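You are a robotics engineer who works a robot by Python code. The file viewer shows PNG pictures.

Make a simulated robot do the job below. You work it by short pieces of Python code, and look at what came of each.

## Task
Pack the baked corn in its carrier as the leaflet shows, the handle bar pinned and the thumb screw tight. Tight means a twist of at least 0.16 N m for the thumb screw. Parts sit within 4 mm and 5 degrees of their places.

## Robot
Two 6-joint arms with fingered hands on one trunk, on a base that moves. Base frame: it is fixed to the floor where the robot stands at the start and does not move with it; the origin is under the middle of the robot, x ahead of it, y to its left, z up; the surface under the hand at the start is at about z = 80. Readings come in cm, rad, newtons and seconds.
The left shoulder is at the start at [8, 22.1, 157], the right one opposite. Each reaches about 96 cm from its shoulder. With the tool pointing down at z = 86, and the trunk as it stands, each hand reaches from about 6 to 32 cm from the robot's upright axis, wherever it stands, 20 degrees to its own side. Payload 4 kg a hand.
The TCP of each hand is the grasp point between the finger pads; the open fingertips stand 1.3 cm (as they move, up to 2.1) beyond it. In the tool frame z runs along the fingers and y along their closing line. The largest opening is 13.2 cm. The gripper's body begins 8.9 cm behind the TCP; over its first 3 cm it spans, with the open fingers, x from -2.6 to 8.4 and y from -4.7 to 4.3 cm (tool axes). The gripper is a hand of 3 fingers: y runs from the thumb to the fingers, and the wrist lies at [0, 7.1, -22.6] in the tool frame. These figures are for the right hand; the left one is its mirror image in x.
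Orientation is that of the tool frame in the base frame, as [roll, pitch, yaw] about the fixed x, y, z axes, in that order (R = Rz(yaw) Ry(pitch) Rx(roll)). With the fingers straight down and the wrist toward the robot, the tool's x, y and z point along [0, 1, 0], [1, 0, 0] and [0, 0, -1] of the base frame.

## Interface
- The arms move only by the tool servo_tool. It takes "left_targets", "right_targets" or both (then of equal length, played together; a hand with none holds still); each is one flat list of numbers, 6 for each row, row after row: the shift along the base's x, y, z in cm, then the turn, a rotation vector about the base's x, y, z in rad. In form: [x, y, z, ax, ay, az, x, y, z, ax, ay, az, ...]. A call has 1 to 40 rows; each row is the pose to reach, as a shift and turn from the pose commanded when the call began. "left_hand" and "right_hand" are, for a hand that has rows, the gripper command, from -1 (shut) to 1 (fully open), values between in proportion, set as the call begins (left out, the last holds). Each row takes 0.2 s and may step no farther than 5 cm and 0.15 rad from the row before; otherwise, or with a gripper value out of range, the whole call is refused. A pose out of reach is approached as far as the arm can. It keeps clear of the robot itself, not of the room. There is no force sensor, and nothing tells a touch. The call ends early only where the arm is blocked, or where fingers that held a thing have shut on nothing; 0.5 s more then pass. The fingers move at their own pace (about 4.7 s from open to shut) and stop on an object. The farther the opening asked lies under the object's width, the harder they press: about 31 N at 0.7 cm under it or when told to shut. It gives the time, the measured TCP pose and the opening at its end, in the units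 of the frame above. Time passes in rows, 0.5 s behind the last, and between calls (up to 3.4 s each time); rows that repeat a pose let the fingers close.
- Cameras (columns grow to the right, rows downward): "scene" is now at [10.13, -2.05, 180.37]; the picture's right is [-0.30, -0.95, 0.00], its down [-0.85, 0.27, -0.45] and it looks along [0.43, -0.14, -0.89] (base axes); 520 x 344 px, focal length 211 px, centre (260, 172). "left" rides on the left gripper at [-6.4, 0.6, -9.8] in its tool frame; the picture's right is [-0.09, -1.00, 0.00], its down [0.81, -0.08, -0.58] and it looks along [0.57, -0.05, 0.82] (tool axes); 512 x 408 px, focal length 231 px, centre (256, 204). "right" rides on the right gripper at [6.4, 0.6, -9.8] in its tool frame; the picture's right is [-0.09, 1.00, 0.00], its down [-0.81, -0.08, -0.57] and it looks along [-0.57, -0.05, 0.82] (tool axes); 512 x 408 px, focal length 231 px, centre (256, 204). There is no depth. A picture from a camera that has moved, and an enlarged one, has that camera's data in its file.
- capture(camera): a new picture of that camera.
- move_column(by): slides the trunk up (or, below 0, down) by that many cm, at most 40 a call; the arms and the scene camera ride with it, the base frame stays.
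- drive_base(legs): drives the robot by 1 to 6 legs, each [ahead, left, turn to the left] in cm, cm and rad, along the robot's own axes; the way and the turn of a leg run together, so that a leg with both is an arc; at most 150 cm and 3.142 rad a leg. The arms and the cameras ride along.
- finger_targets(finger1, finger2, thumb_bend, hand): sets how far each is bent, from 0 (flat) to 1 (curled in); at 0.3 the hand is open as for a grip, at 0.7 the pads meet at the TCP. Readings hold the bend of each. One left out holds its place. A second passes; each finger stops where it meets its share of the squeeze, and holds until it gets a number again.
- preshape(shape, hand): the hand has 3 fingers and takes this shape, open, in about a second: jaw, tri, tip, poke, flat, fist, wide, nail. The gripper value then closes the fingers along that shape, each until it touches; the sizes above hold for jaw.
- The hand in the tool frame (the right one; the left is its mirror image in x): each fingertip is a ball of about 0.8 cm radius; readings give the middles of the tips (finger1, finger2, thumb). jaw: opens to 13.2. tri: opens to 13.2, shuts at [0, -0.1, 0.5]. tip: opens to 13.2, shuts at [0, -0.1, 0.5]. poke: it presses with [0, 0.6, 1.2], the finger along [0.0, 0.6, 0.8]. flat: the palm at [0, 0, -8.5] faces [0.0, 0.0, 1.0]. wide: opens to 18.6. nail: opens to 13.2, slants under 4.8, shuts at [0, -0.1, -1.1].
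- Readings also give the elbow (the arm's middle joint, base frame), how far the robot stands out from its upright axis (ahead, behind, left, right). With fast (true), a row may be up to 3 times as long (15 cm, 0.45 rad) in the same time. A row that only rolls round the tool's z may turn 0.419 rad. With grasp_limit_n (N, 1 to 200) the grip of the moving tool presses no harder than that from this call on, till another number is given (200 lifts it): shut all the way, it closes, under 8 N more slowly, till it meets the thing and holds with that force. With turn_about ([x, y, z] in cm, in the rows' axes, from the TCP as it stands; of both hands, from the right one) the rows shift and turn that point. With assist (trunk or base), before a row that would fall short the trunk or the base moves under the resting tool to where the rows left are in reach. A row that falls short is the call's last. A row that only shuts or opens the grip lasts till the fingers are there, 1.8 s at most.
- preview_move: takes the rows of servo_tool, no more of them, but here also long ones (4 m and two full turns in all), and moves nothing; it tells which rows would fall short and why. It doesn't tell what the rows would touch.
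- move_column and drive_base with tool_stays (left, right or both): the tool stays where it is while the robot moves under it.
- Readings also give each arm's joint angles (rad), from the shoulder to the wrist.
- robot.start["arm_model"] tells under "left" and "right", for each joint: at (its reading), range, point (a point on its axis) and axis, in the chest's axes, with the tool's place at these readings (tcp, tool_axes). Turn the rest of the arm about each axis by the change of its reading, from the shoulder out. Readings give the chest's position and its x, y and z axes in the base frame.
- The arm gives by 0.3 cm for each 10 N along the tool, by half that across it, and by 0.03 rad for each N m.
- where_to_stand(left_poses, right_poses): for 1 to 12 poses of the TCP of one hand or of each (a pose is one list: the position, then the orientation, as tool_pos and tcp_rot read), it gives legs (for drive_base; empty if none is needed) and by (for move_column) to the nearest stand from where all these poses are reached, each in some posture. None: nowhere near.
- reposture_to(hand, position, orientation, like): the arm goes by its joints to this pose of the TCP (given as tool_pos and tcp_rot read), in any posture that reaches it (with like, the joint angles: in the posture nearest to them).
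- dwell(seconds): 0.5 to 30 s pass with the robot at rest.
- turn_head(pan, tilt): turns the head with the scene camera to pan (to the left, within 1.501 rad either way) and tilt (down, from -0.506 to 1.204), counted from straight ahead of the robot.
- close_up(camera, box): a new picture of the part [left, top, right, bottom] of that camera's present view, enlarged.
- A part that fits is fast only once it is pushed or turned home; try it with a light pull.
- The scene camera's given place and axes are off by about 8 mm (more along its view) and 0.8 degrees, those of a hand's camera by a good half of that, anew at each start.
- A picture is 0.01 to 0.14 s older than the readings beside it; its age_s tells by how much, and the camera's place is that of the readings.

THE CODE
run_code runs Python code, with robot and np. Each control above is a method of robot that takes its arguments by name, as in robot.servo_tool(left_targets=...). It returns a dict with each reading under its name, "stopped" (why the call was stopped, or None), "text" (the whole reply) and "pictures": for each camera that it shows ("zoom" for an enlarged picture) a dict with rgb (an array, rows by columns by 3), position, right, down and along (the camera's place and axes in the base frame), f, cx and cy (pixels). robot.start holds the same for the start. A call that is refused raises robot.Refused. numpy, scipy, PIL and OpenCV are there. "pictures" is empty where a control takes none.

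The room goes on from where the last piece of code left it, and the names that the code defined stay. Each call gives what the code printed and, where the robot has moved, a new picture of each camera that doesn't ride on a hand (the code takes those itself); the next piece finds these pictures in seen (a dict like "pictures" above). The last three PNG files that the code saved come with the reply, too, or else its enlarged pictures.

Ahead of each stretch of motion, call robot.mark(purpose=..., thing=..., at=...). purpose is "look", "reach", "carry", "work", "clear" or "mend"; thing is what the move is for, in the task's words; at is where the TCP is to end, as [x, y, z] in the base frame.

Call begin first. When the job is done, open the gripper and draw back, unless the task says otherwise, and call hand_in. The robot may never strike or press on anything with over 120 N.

Request:
begin()

```text
The code runs in /workdir/runs/start0.
time_s: 0.0
left_tool_pos: [72.92, 22.08, 103.89]
left_tcp_rot: [2.642, 0.001, 1.57]
left_opening: 13.2
left_shape: jaw
left_bend: [0.3, 0.3, 0.3]
left_fingertips: [[-1.22, 7.35, 0.52], [1.21, 7.44, 0.47], [0.02, -7.51, 0.43]]
left_joint angles: [0.0, 0.639, 0.0, 0.99, 0.0, -1.826, 0.0]
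left_elbow: [33.52, 22.3, 129.14]
right_tool_pos: [62.53, -26.4, 98.7]
right_tcp_rot: [-3.14, 0.0, 1.571]
right_opening: 13.17
right_shape: jaw
right_bend: [0.3, 0.3, 0.3]
right_fingertips: [[1.16, 7.42, 0.4], [-1.2, 7.38, 0.42], [0.03, -7.5, 0.39]]
right_joint angles: [0.07, 0.784, 0.0, 0.548, -0.051, -2.026, -0.077]
right_elbow: [37.02, -24.05, 133.21]
trunk travel left (down, up): [-82.3, 1.7]
robot x, y, heading: [0.13, -0.4, -0.003]
stands out: [80.7, 29.0, 29.2, 30.6]
chest position: [0.51, -0.01, 157.0]
chest axes: [[1.0, 0.0, -0.0037], [0.0, 1.0, 0.0001], [0.0037, -0.0001, 1.0]]
head pan, tilt: [-0.304, 1.103]
at 0 s; pictures: scene
```

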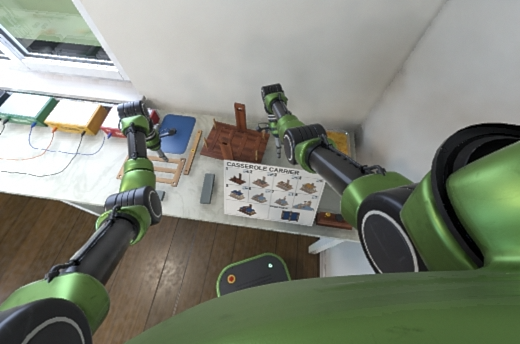

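```python
from PIL import Image
import json
def save(p, name):
    Image.fromarray(np.asarray(p['rgb']).astype(np.uint8)).save(name)
r = robot.close_up(camera='scene', box=[215,150,335,230])
print(r['text']); print(r['pictures'].keys())
save(r['pictures']['zoom'],'leaf.png')
print({k:v for k,v in r['pictures']['zoom'].items() if k!='rgb'}, r['pictures']['zoom']['rgb'].shape)
for c in ['left','right']:
    r = robot.capture(camera=c)
    save(r['pictures'][c], c+'.png')
    print({k:v for k,v in r['pictures'][c].items() if k!='rgb'})
print(robot.start.keys())
print(robot.start['arm_model'])
```

```text
4.30 times; it has an f, cx and cy of its own
dict_keys(['zoom'])
{'position': array([ 10.13,  -2.05, 180.37]), 'right': array([-0.2996, -0.9541,  0.001 ]), 'down': array([-0.853 ,  0.2674, -0.4482]), 'along': array([ 0.4273, -0.1351, -0.894 ]), 'f': 907.1, 'cx': 195.5, 'cy': 94.6, 'age_s': 0.082} (344, 520, 3)
{'position': array([ 68.68,  15.68, 112.81]), 'right': array([-0.8737, -0.0925, -0.4777]), 'down': array([-0.3421,  0.815 ,  0.4678]), 'along': array([ 0.346 ,  0.5721, -0.7437]), 'f': 231.0, 'cx': 256.0, 'cy': 204.0, 'age_s': 0.112}
{'position': array([ 63.32, -19.99, 108.41]), 'right': array([ 0.9958, -0.0916, -0.002 ]), 'down': array([-0.0737, -0.8148,  0.5751]), 'along': array([-0.0544, -0.5725, -0.8181]), 'f': 231.0, 'cx': 256.0, 'cy': 204.0, 'age_s': 0.101}
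dict_keys(['stopped', 'text', 'time_s', 'left_tool_pos', 'left_tcp_rot', 'left_opening', 'left_shape', 'left_bend', 'left_fingertips', 'left_joint angles', 'left_elbow', 'right_tool_pos', 'right_tcp_rot', 'right_opening', 'right_shape', 'right_bend', 'right_fingertips', 'right_joint angles', 'right_elbow', 'trunk travel left (down, up)', 'robot x, y, heading', 'stands out', 'chest position', 'chest axes', 'head pan, tilt', 'pictures', 'arm_model'])
{'left': {'at': [0.0, 0.63914, 0.0, 0.99047, 0.0, -1.82509, 0.0], 'range': [[-1.8675, 1.8675], [-1.15192, 2.16421], [0.0, 0.0], [0.03491, 2.56563], [-2.86234, 2.86234], [-2.00713, 2.00713], [-3.00197, 3.00197]], 'point': [[7.37, 22.11, 10.4], [7.41, 22.1, 0.04], [14.16, 22.1, -8.97], [32.93, 22.1, -27.7], [44.09, 22.1, -30.8], [67.3, 22.1, -29.35], [65.97, 22.1, -36.22]], 'axis': [[-0.0037, 0.0001, 1.0], [0.0, -1.0, 0.0001], [0.0, 0.0, 0.0], [0.0, -1.0, 0.0001], [-0.998, 0.0, -0.0625], [0.0, -1.0, 0.0001], [0.1906, 0.0001, 0.9817]], 'slides': [False, False, False, False, False, False, False], 'tcp': [72.06, 22.1, -52.51], 'tool_axes': [[0.0, 1.0, -0.0001], [0.8745, 0.0, 0.485], [0.485, -0.0001, -0.8745]]}, 'right': {'at': [0.07034, 0.78435, 0.0, 0.54734, -0.04992, -2.0258, -0.07592], 'range': [[-1.8675, 1.8675], [-1.15192, 2.16421], [0.0, 0.0], [0.03491, 2.56563], [-2.86234, 2.86234], [-2.00713, 2.00713], [-3.00197, 3.00197]], 'point': [[7.37, -22.06, 10.41], [7.41, -22.06, 0.05], [15.37, -22.62, -7.89], [36.6, -24.11, -23.71], [46.34, -24.8, -29.95], [68.9, -26.38, -35.38], [64.43, -26.38, -40.77]], 'axis': [[0.0037, -0.0001, -1.0], [-0.0702, -0.9975, -0.0001], [0.0, 0.0, 0.0], [-0.0702, -0.9975, -0.0001], [0.97, -0.0682, -0.2332], [-0.0585, -0.9971, 0.0485], [-0.6381, 0.0, -0.7699]], 'slides': [False, False, False, False, False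, False, False], 'tcp': [61.96, -26.38, -57.98], 'tool_axes': [[0.0, 1.0, 0.0], [1.0, 0.0, 0.0061], [0.0061, 0.0, -1.0]]}}
at 0 s; pictures: leaf.png, left.png, right.png
```

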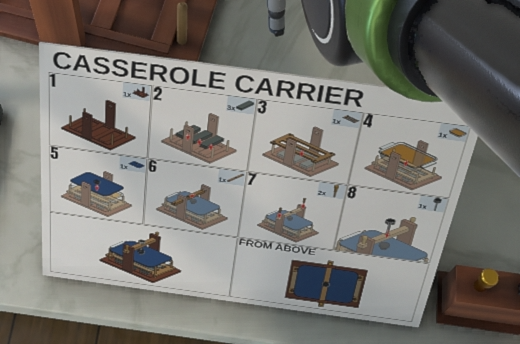

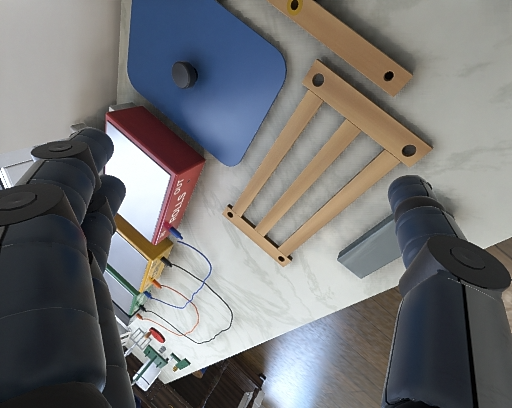

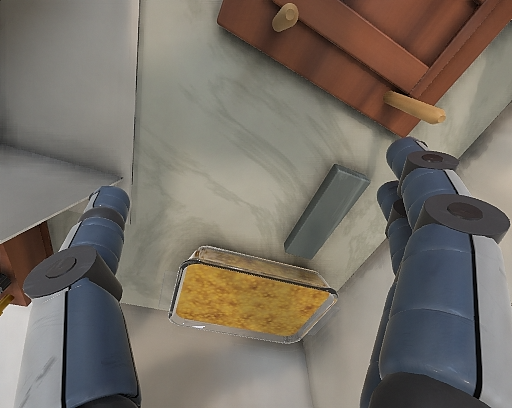

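```python
def cu(cam, box, name=None, scale=2):
    r = robot.close_up(camera=cam, box=box)
    p = r['pictures']['zoom']
    im = Image.fromarray(np.asarray(p['rgb']).astype(np.uint8))
    if name:
        im.resize((im.width*scale, im.height*scale), Image.LANCZOS).save(name)
    return p
p=cu('scene',[223,163,277,199],'a.png'); print(p['f'],p['rgb'].shape)
p=cu('scene',[270,168,324,204],'b.png')
p=cu('scene',[223,184,277,220],'c.png')
```

```text
2015.9 (344, 520, 3)
at 0 s; pictures: a.png, b.png, c.png
```

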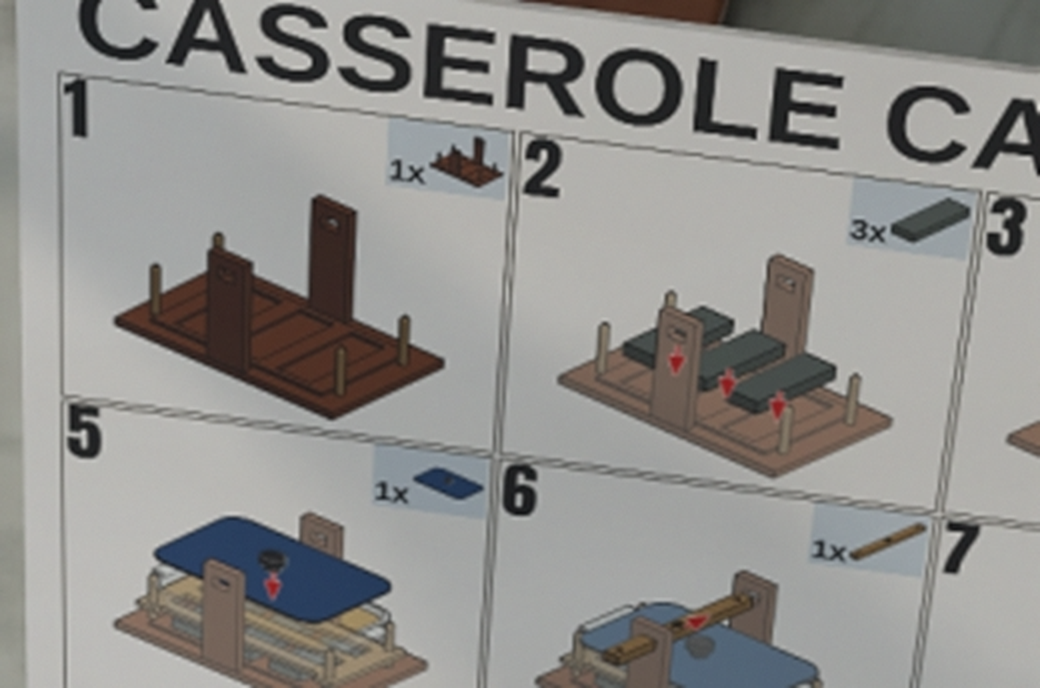

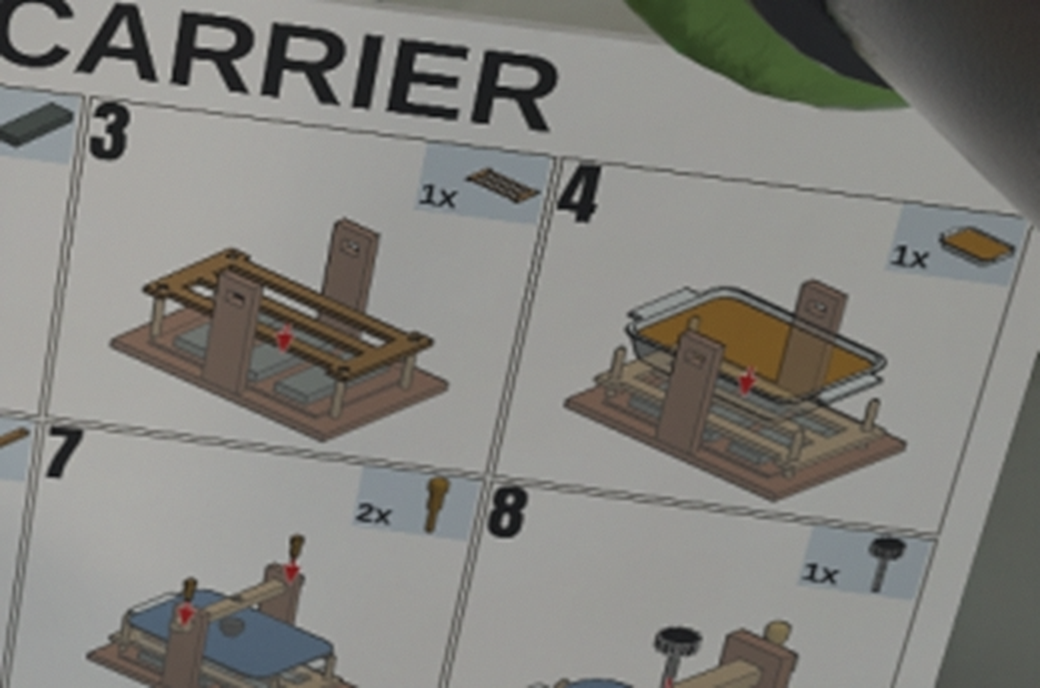

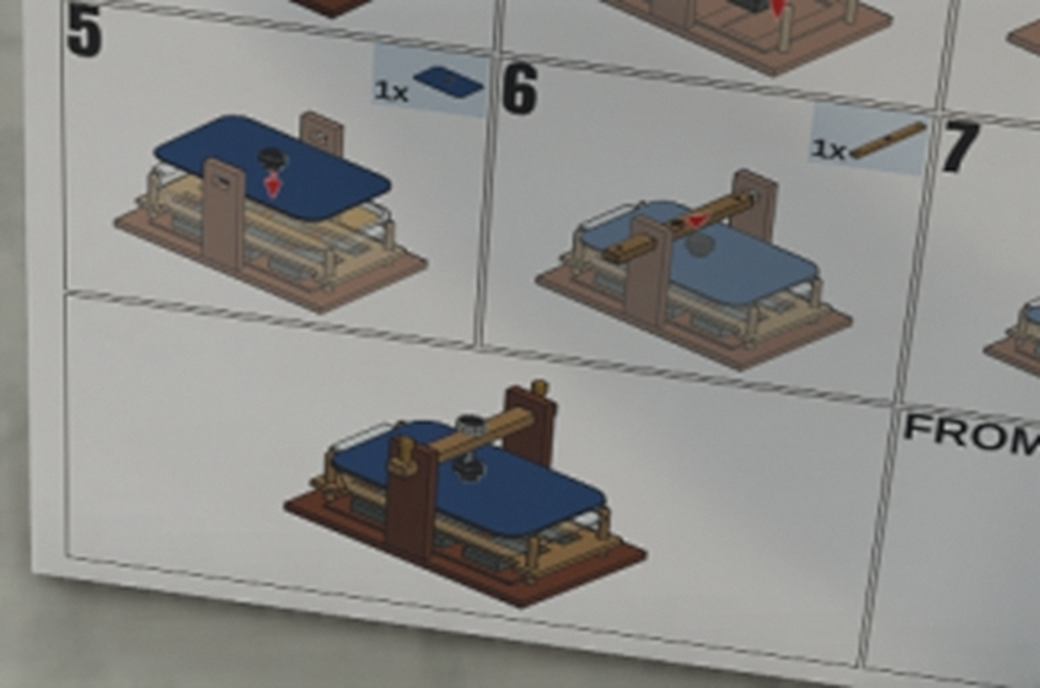

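```python
p=cu('scene',[266,189,322,226],'a.png'); print(p['f'],p['rgb'].shape)
p=cu('scene',[185,95,295,168],'b.png')
p=cu('scene',[120,105,240,210],'c.png')
```

```text
1958.9 (344, 520, 3)
at 0 s; pictures: a.png, b.png, c.png
```

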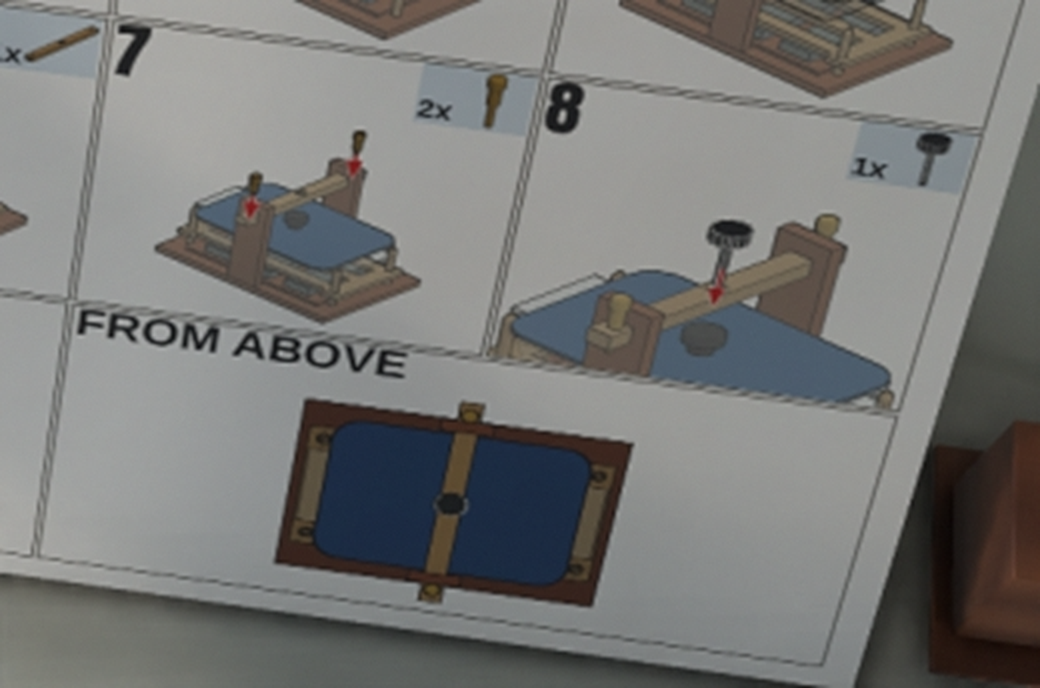

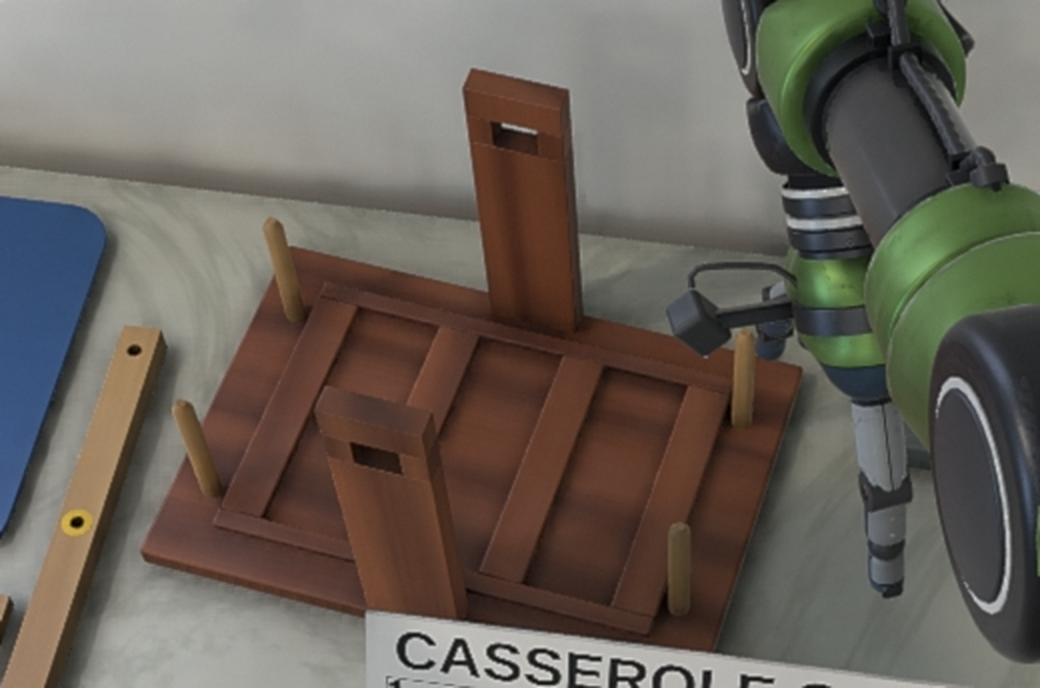

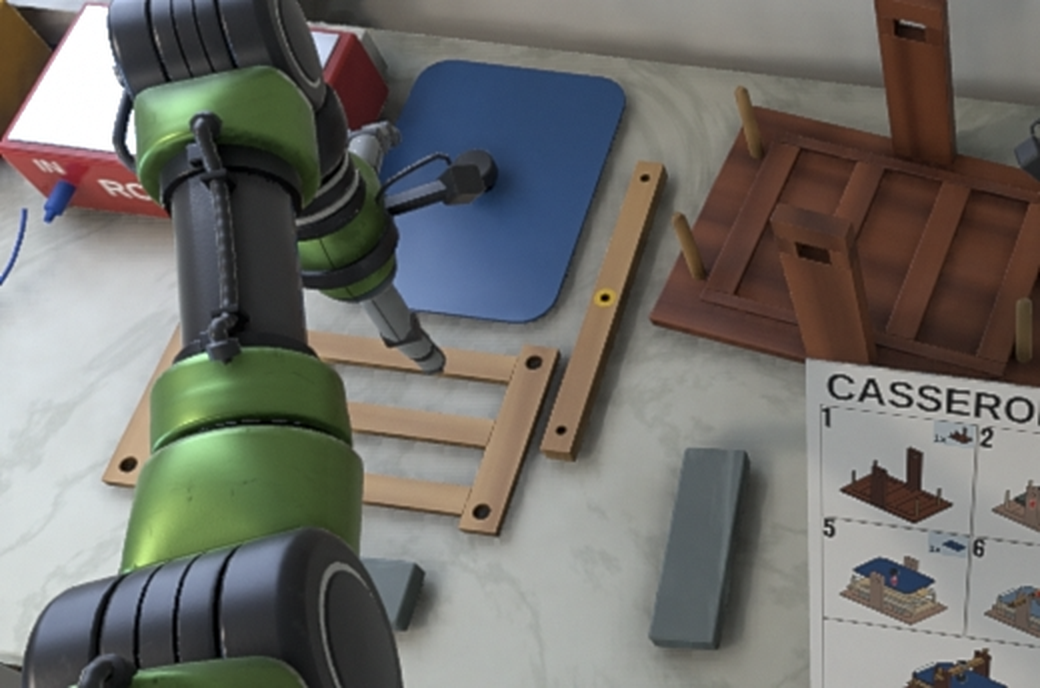

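```python
p=cu('scene',[300,190,370,245],'a.png')
p=cu('scene',[270,110,380,190],'b.png')
p=cu('scene',[0,60,400,330],'c.png')
```

```text
at 0 s; pictures: a.png, b.png, c.png
```

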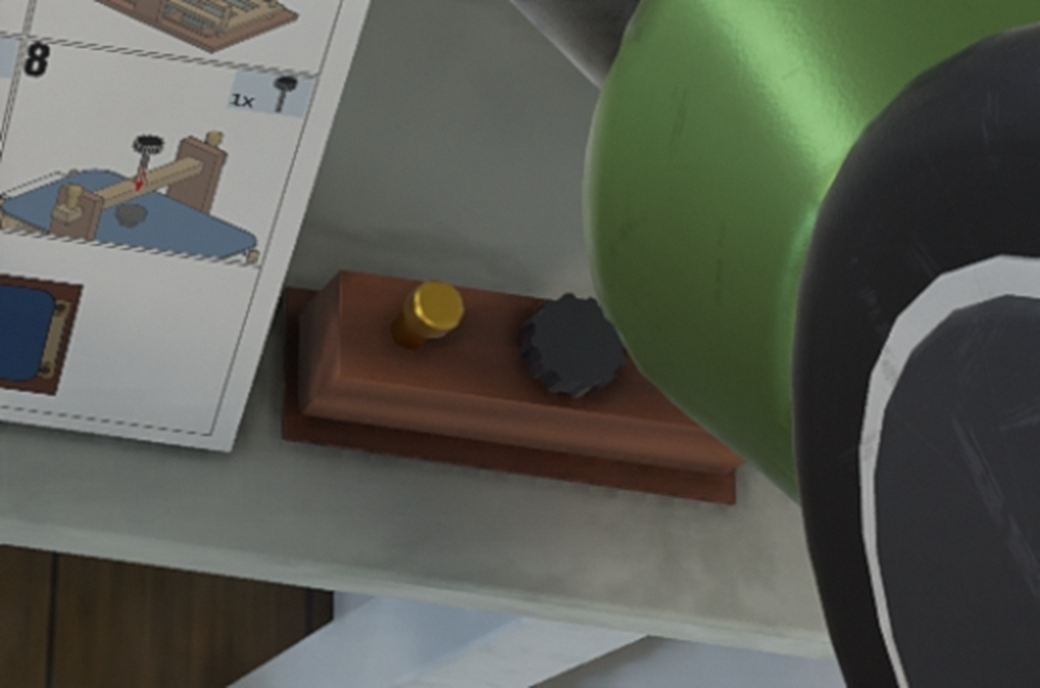

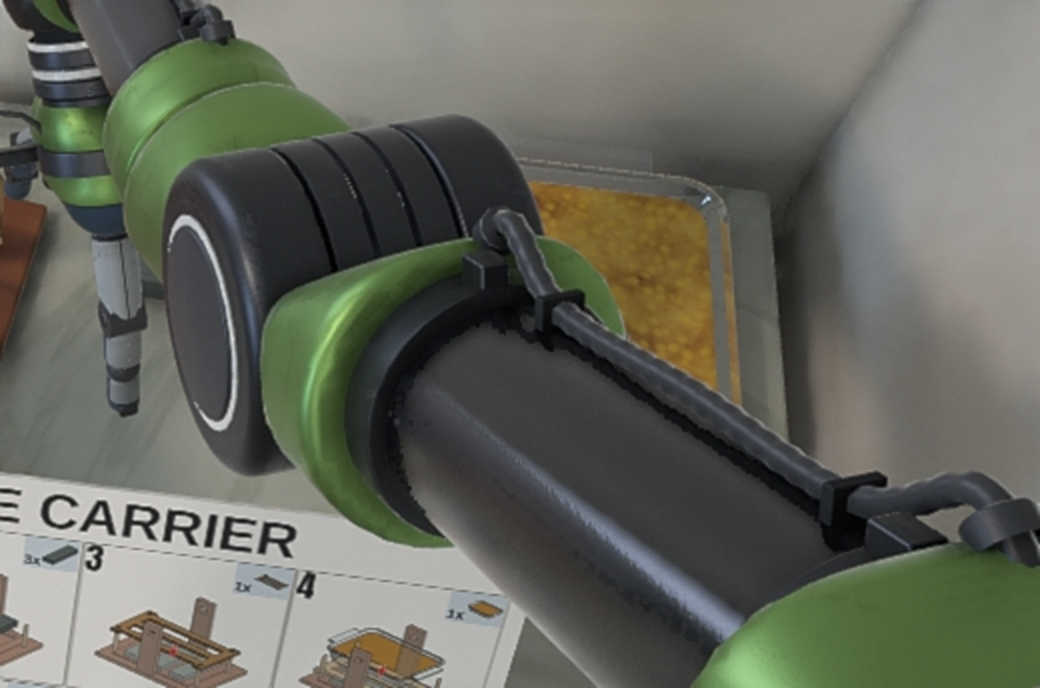

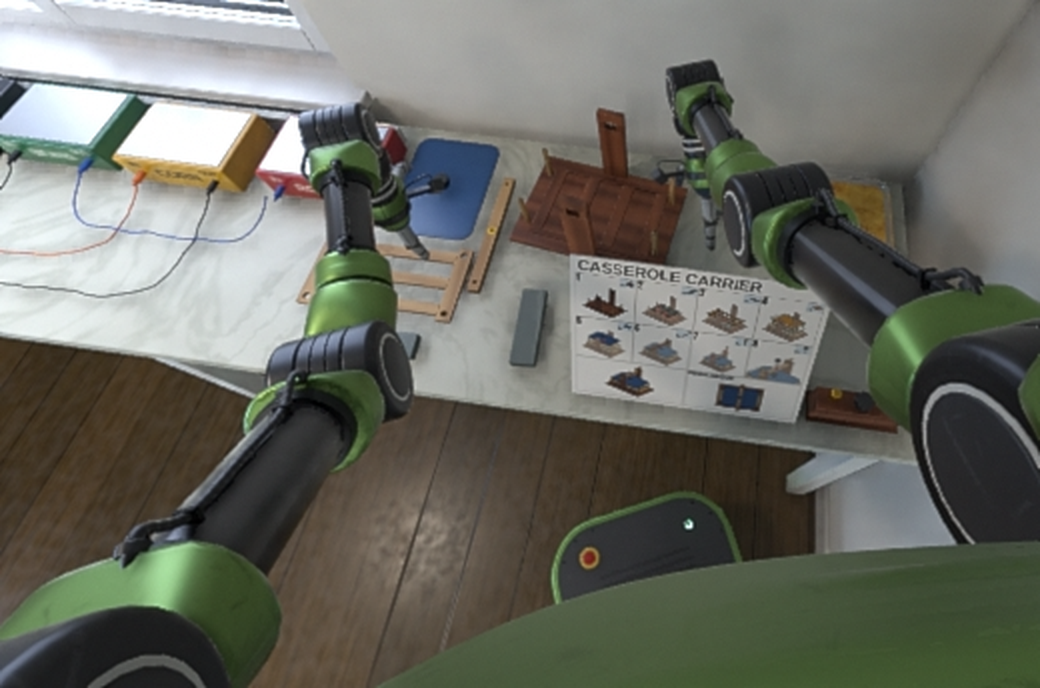

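```python
import cv2
from scipy.spatial.transform import Rotation as Rot
np.set_printoptions(precision=3, suppress=True, linewidth=150)
def ray(p,u,v):
    d = np.array(p['along'])+np.array(p['right'])*(u-p['cx'])/p['f']+np.array(p['down'])*(v-p['cy'])/p['f']
    return np.array(p['position'],float), d/np.linalg.norm(d)
def onz(p,u,v,z):
    o,d=ray(p,u,v); return o+d*(z-o[2])/d[2]
def proj(p,P):
    P=np.asarray(P,float); d=P-np.array(p['position'])
    w=d@np.array(p['along'])
    return np.stack([p['cx']+p['f']*(d@np.array(p['right']))/w, p['cy']+p['f']*(d@np.array(p['down']))/w],-1)
def tri(obs):
    A=np.zeros((3,3));b=np.zeros(3);rs=[]
    for p,u,v in obs:
        o,d=ray(p,u,v);M=np.eye(3)-np.outer(d,d);A+=M;b+=M@o;rs.append((o,M))
    X=np.linalg.solve(A,b)
    return X,[float(np.linalg.norm(M@(X-o))) for o,M in rs]
def mosaic(cam, box, k=4):
    # big picture of k-fold resolution, made of enlarged tiles
    base=robot.capture(camera=cam)['pictures'][cam]
    H,W=base['rgb'].shape[:2]
    l,t,rr,b=box
    out=np.zeros((int((b-t)*k),int((rr-l)*k),3),np.uint8)
    P=dict(base); P['f']=base['f']*k; P['cx']=(base['cx']-l)*k; P['cy']=(base['cy']-t)*k
    tw,th=W//k,H//k
    ys=list(range(t,b,th-2)); xs=list(range(l,rr,tw-2))
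    for y in ys:
        for x in xs:
            x0=min(x,W-tw);y0=min(y,H-th)
            z=robot.close_up(camera=cam,box=[x0,y0,x0+tw,y0+th])['pictures']['zoom']
            s=P['f']/z['f']
            M=np.array([[s,0,P['cx']-s*z['cx']+0.5*s-0.5],[0,s,P['cy']-s*z['cy']+0.5*s-0.5]])
            w=cv2.warpAffine(np.asarray(z['rgb']).astype(np.uint8),M,(out.shape[1],out.shape[0]),flags=cv2.INTER_CUBIC,borderMode=cv2.BORDER_REPLICATE)
            m=cv2.warpAffine(np.ones(z['rgb'].shape[:2],np.uint8),M,(out.shape[1],out.shape[0]),flags=cv2.INTER_NEAREST)>0
            out[m]=w[m]
    P['rgb']=out
    return P
def ortho(p,z,xr,yr,s=10,name=None,grid=5):
    # picture up = +x, left = +y
    xs=xr[1]-(np.arange(int((xr[1]-xr[0])*s))+.5)/s; ys=yr[1]-(np.arange(int((yr[1]-yr[0])*s))+.5)/s
    X,Y=np.meshgrid(xs,ys,indexing='ij')
    PP=np.stack([X,Y,np.full_like(X,z)],-1)
    uv=proj(p,PP)-0.5
    uv[((PP-p['position'])@p['along'])<=0]=-10
    im=cv2.remap(np.asarray(p['rgb']).astype(np.uint8),uv[...,0].astype(np.float32),uv[...,1].astype(np.float32),cv2.INTER_CUBIC)
    if grid:
        ov=im.copy()
        for x in np.arange(np.ceil(xr[0]/grid)*grid,xr[1],grid):
            r=int(round((xr[1]-x)*s)); cv2.line(ov,(0,r),(im.shape[1],r),(0,255,255),1); cv2.putText(im,'%g'%x,(2,r-2),0,0.4,(255,0,0),1);cv2.putText(ov,'%g'%x,(2,r-2),0,0.4,(255,0,0),1)
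        for y in np.arange(np.ceil(yr[0]/grid)*grid,yr[1],grid):
            c=int(round((yr[1]-y)*s)); cv2.line(ov,(c,0),(c,im.shape[0]),(0,255,255),1); cv2.putText(im,'%g'%y,(c+2,12),0,0.4,(255,0,0),1);cv2.putText(ov,'%g'%y,(c+2,12),0,0.4,(255,0,0),1)
        im=cv2.addWeighted(im,0.7,ov,0.3,0)
    if name: Image.fromarray(im).save(name)
    return im
import time
t=time.time()
S0=mosaic('scene',[100,90,380,250],6); print(time.time()-t)
save(S0,'S0.png')
L0=mosaic('left',[0,0,512,408],3); R0=mosaic('right',[0,0,512,408],3); print(time.time()-t)
ortho(S0,80,(10,100),(-75,55),9,'a.png')
ortho(L0,80,(30,100),(-5,65),12,'b.png')
ortho(R0,80,(15,90),(-80,-5),12,'c.png')
```

```text
4.844641447067261
19.948277235031128
at 0 s; pictures: a.png, b.png, c.png
```

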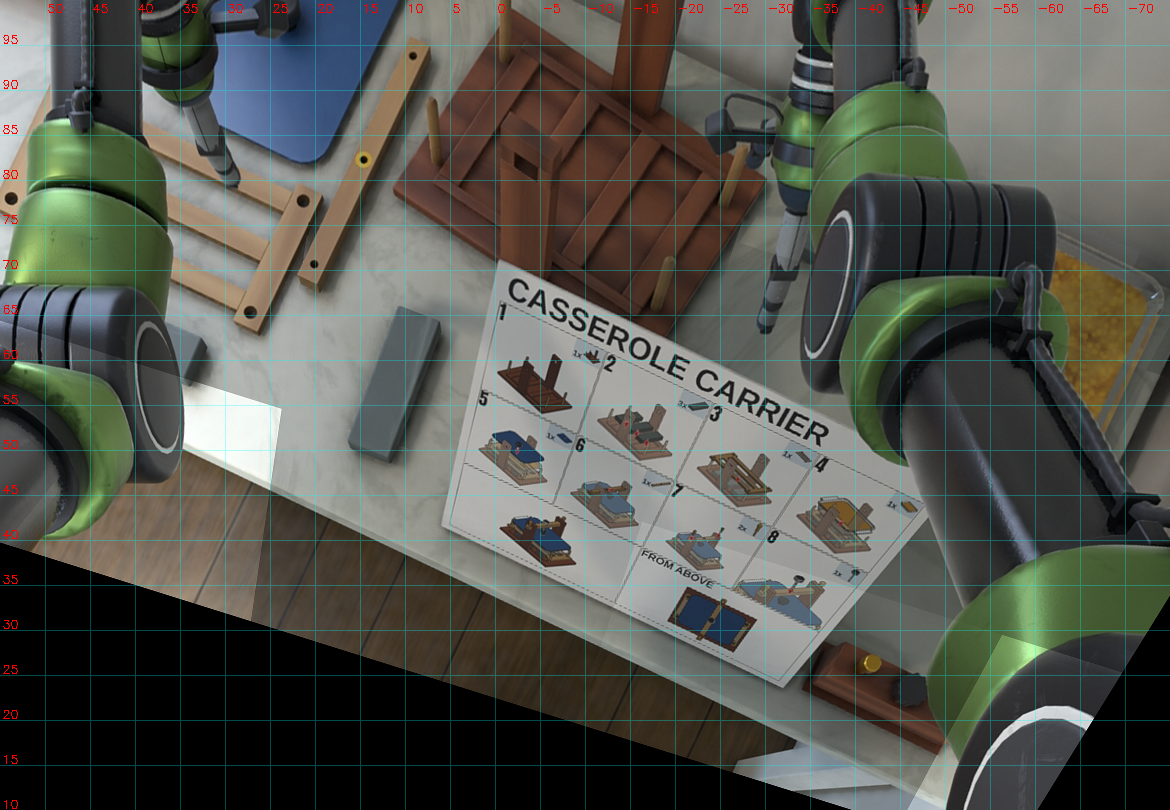

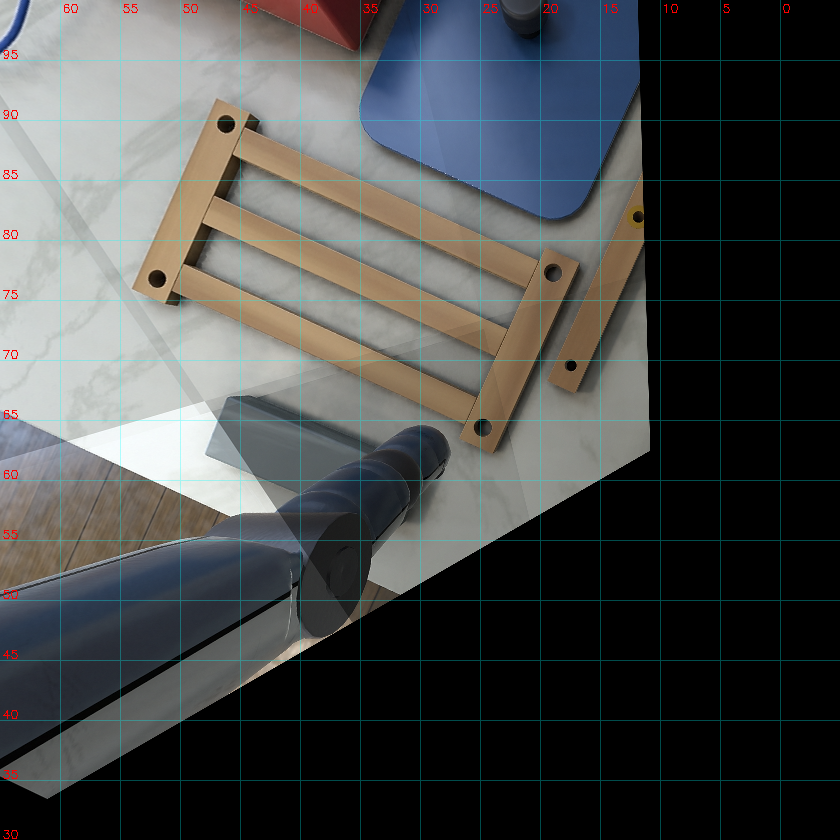

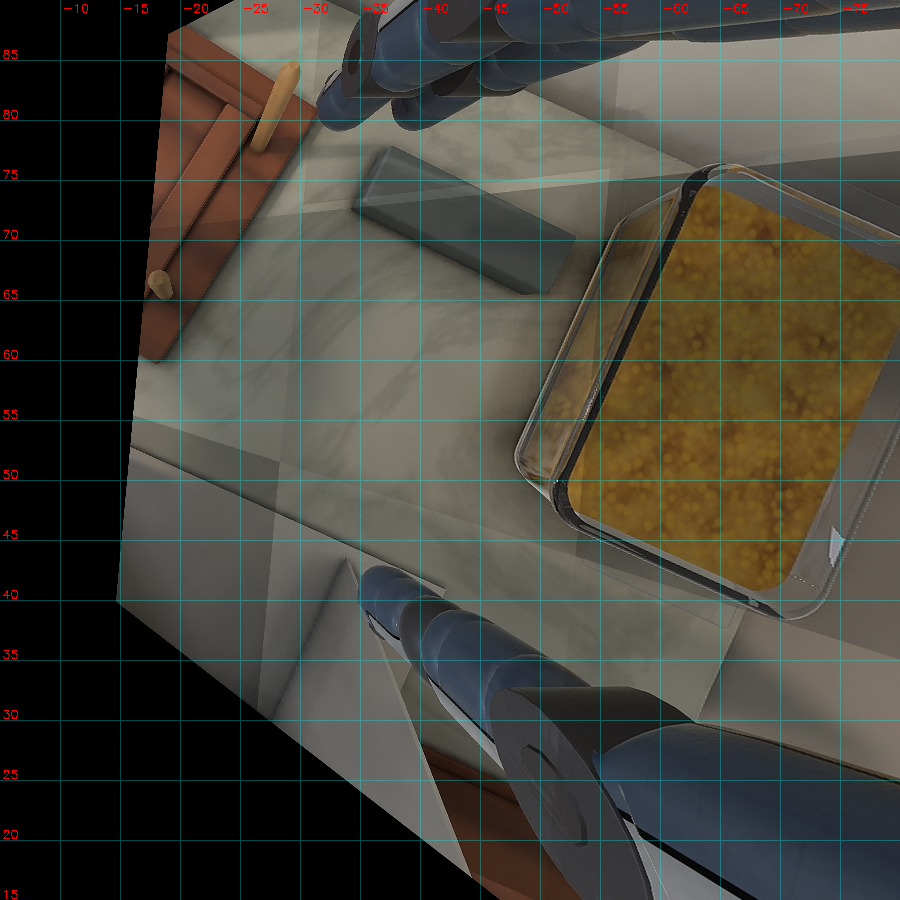

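```python
def ortho2(p,z,ur,vr,ang,org=(0,0),s=10,name=None,grid=5):
    # frame turned by ang about org; picture up=+u, left=+v
    c,sn=np.cos(ang),np.sin(ang)
    Rm=np.array([[c,sn,0],[-sn,c,0],[0,0,1]])
    q=dict(p); q['position']=Rm@(np.array(p['position'])-np.array([org[0],org[1],0]))
    for k in ['right','down','along']: q[k]=Rm@np.array(p[k])
    return ortho(q,z,ur,vr,s,name,grid)
TA=np.radians(-25.5)
ortho2(S0,80,(20,100),(-50,90),TA,s=9,name='a.png')
Image.fromarray(R0['rgb']).save('b.png')
Image.fromarray(L0['rgb']).save('c.png')
```

```text
at 0 s; pictures: a.png, b.png, c.png
```

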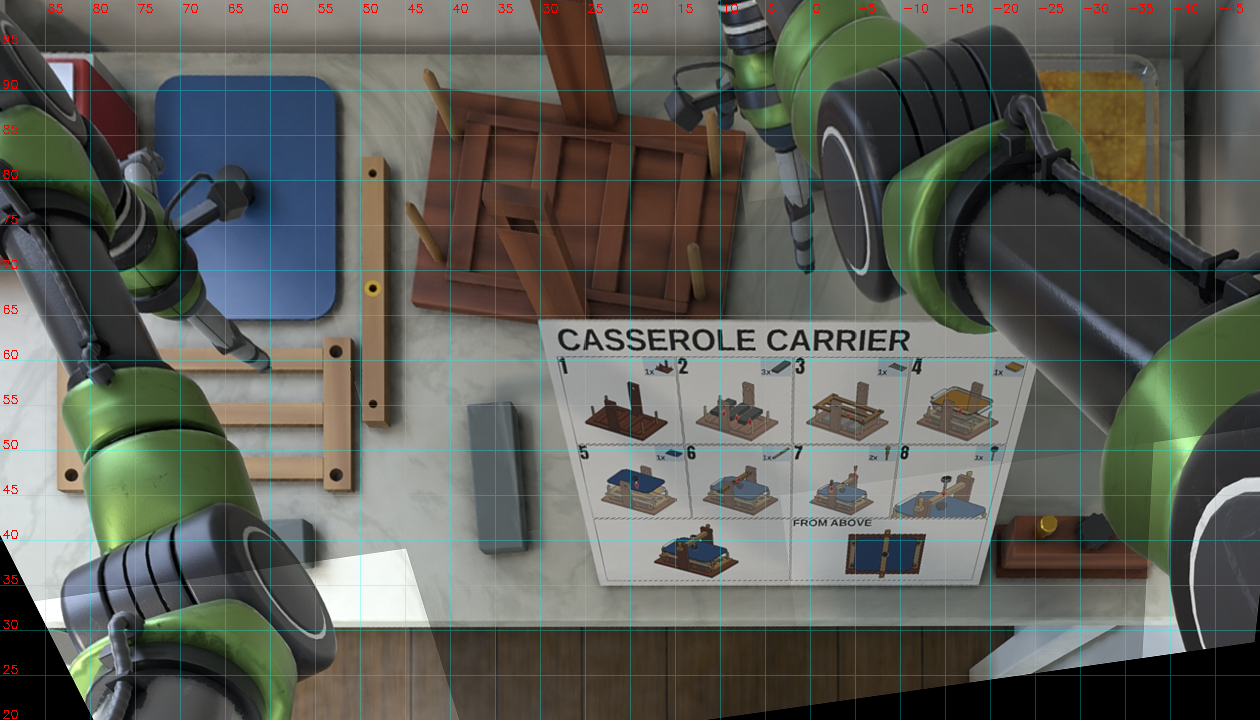

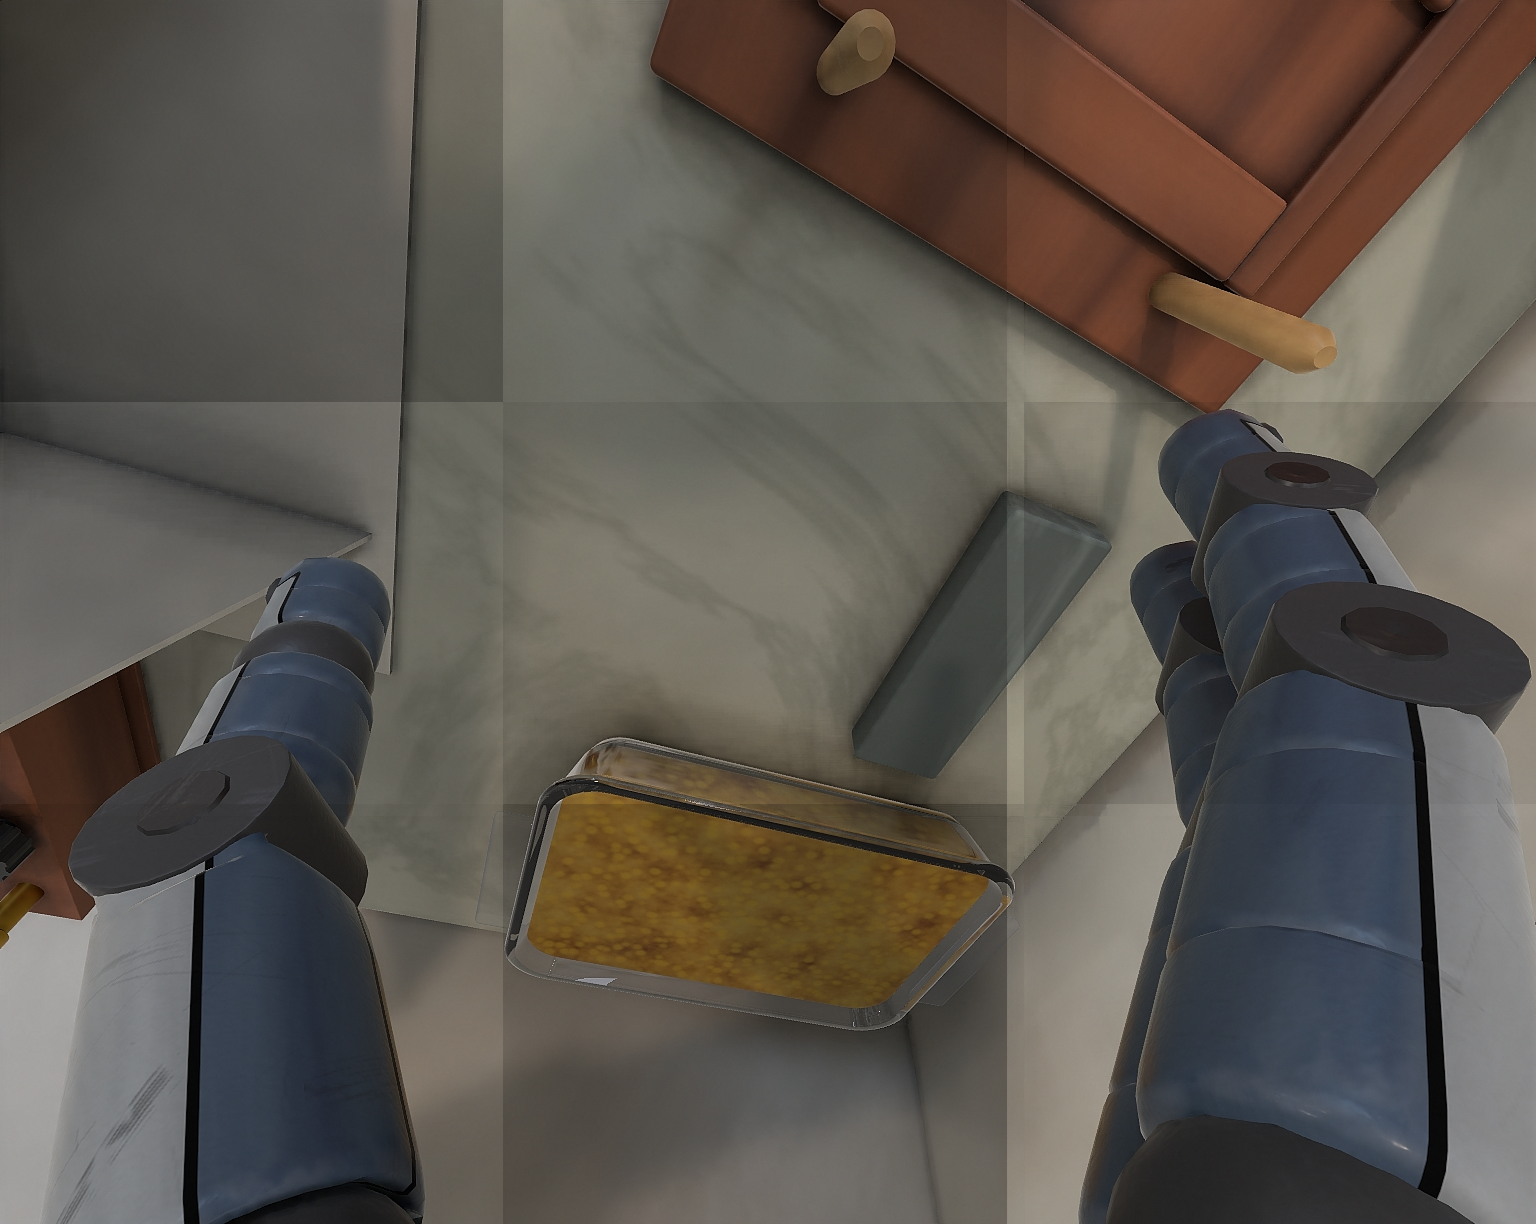

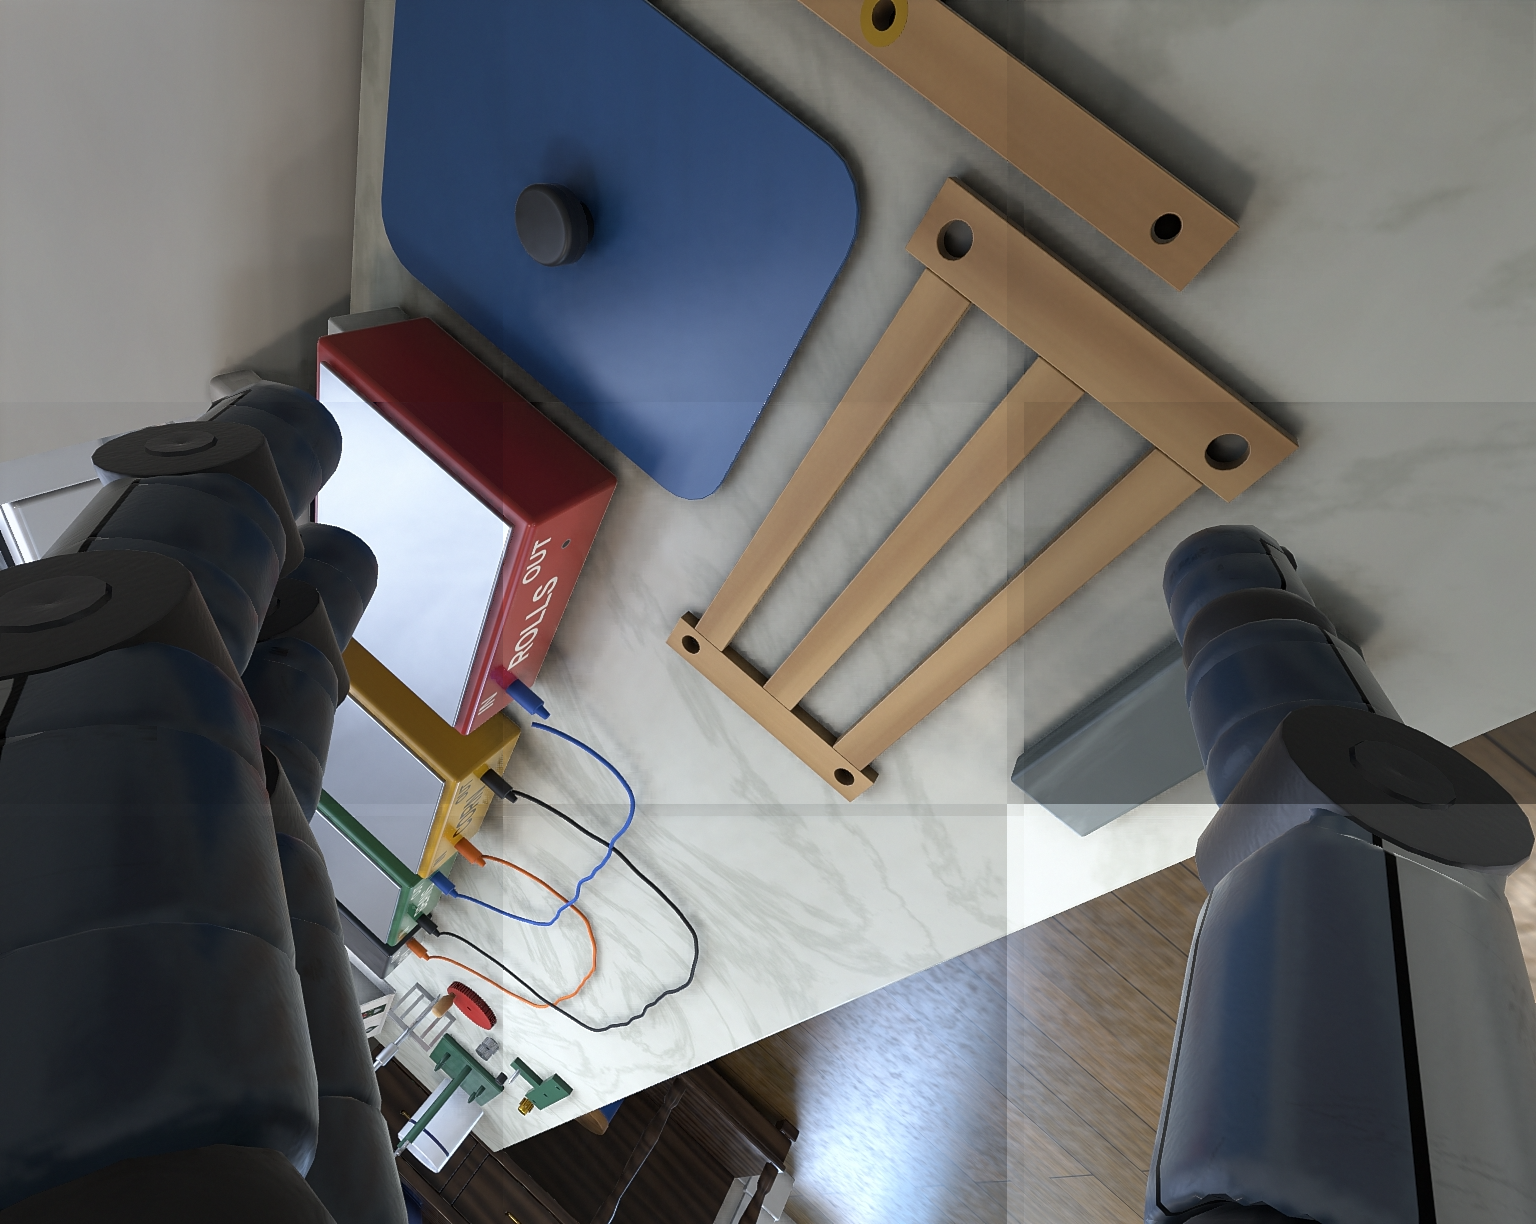

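```python
lib = r'''
AM=robot.start['arm_model']
def rotm(ax,a): return Rot.from_rotvec(np.asarray(ax,float)/np.linalg.norm(ax)*a).as_matrix()
def Rz(a): c,s=np.cos(a),np.sin(a); return np.array([[c,-s,0],[s,c,0],[0,0,1.]])
def Ry(a): c,s=np.cos(a),np.sin(a); return np.array([[c,0,s],[0,1,0],[-s,0,c]])
def Rx(a): c,s=np.cos(a),np.sin(a); return np.array([[1,0,0],[0,c,-s],[0,s,c]])
def fk_chest(h,q):
    m=AM[h]; R=np.eye(3); t=np.zeros(3); pts=[];axs=[]
    for i in range(7):
        p=np.array(m['point'][i]); a=np.array(m['axis'][i])
        pts.append(R@p+t); axs.append(R@a)
        if i==2: continue
        Ri=rotm(a,q[i]-m['at'][i]); t=t+R@(p-Ri@p); R=R@Ri
    return R@np.array(m['tcp'])+t, R@np.array(m['tool_axes']).T, np.array(pts), np.array(axs)
'''
exec(lib)
for h in ['left','right']:
    p,R,pts,axs=fk_chest(h,[0]*7)
    print(h,p,'\n',R,'\n',pts,'\n',axs, '\n wrist in tool',R.T@(pts[5]-p), 'j6 in tool', R.T@axs[6])
    s=robot.start
    p,R,pts,axs=fk_chest(h,s[h+'_joint angles'])
    C=np.array(s['chest axes']).T
    print(C@p+s['chest position'], s[h+'_tool_pos'], Rot.from_matrix(C@R).as_euler('xyz'), s[h+'_tcp_rot'])
print(robot.start['left_tool_pos'], robot.start['left_joint angles'], type(robot.start['left_tool_pos']))
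print([a for a in dir(robot) if not a.startswith('_')])
```

```text
left [ 16.846  22.096 -93.455] 
 [[-0.     0.764  0.646]
 [ 1.     0.    -0.   ]
 [-0.     0.646 -0.764]] 
 [[  7.37   22.11   10.4  ]
 [  7.41   22.1     0.04 ]
 [  7.453  22.1   -11.218]
 [ 11.346  22.099 -37.447]
 [  7.595  22.098 -48.406]
 [  7.678  22.096 -71.661]
 [  7.708  22.096 -78.658]] 
 [[-0.004  0.     1.   ]
 [ 0.    -1.     0.   ]
 [ 0.     0.     0.   ]
 [ 0.    -1.     0.   ]
 [-0.004  0.     1.   ]
 [ 0.    -1.     0.   ]
 [-0.004  0.     1.   ]] 
 wrist in tool [ -0.002   7.07  -22.562] j6 in tool [ 0.     0.643 -0.766]
[ 72.335  22.095 104.194] [72.92, 22.08, 103.89] [ 2.64  -0.     1.571] [2.642, 0.001, 1.57]
right [ 16.831 -22.068 -93.455] 
 [[-0.     0.764  0.646]
 [ 1.     0.     0.   ]
 [-0.     0.646 -0.764]] 
 [[  7.37  -22.06   10.41 ]
 [  7.41  -22.06    0.05 ]
 [  7.45  -22.062 -11.207]
 [ 11.34  -22.064 -37.438]
 [  7.59  -22.071 -48.403]
 [  7.671 -22.067 -71.66 ]
 [  7.695 -22.068 -78.663]] 
 [[ 0.004 -0.    -1.   ]
 [ 0.    -1.     0.   ]
 [ 0.     0.     0.   ]
 [ 0.    -1.     0.   ]
 [ 0.004 -0.    -1.   ]
 [ 0.    -1.     0.   ]
 [ 0.004 -0.    -1.   ]] 
 wrist in tool [  0.      7.078 -22.558] j6 in tool [-0.    -0.643  0.766]
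[ 62.253 -26.381  98.788] [62.53, -26.4, 98.7] [3.139 0.    1.572] [-3.14, 0.0, 1.571]
[72.92, 22.08, 103.89] [0.0, 0.639, 0.0, 0.99, 0.0, -1.826, 0.0] <class 'list'>
['Refused', 'start']
at 0 s; pictures: none, as the robot has not moved
```

```python
D1=cu('right',[148,235,258,345],'a.png')
D2=cu('right',[250,245,360,355],'b.png')
D3=cu('scene',[315,118,365,165],'c.png')
```

```text
at 0 s; pictures: a.png, b.png, c.png
```

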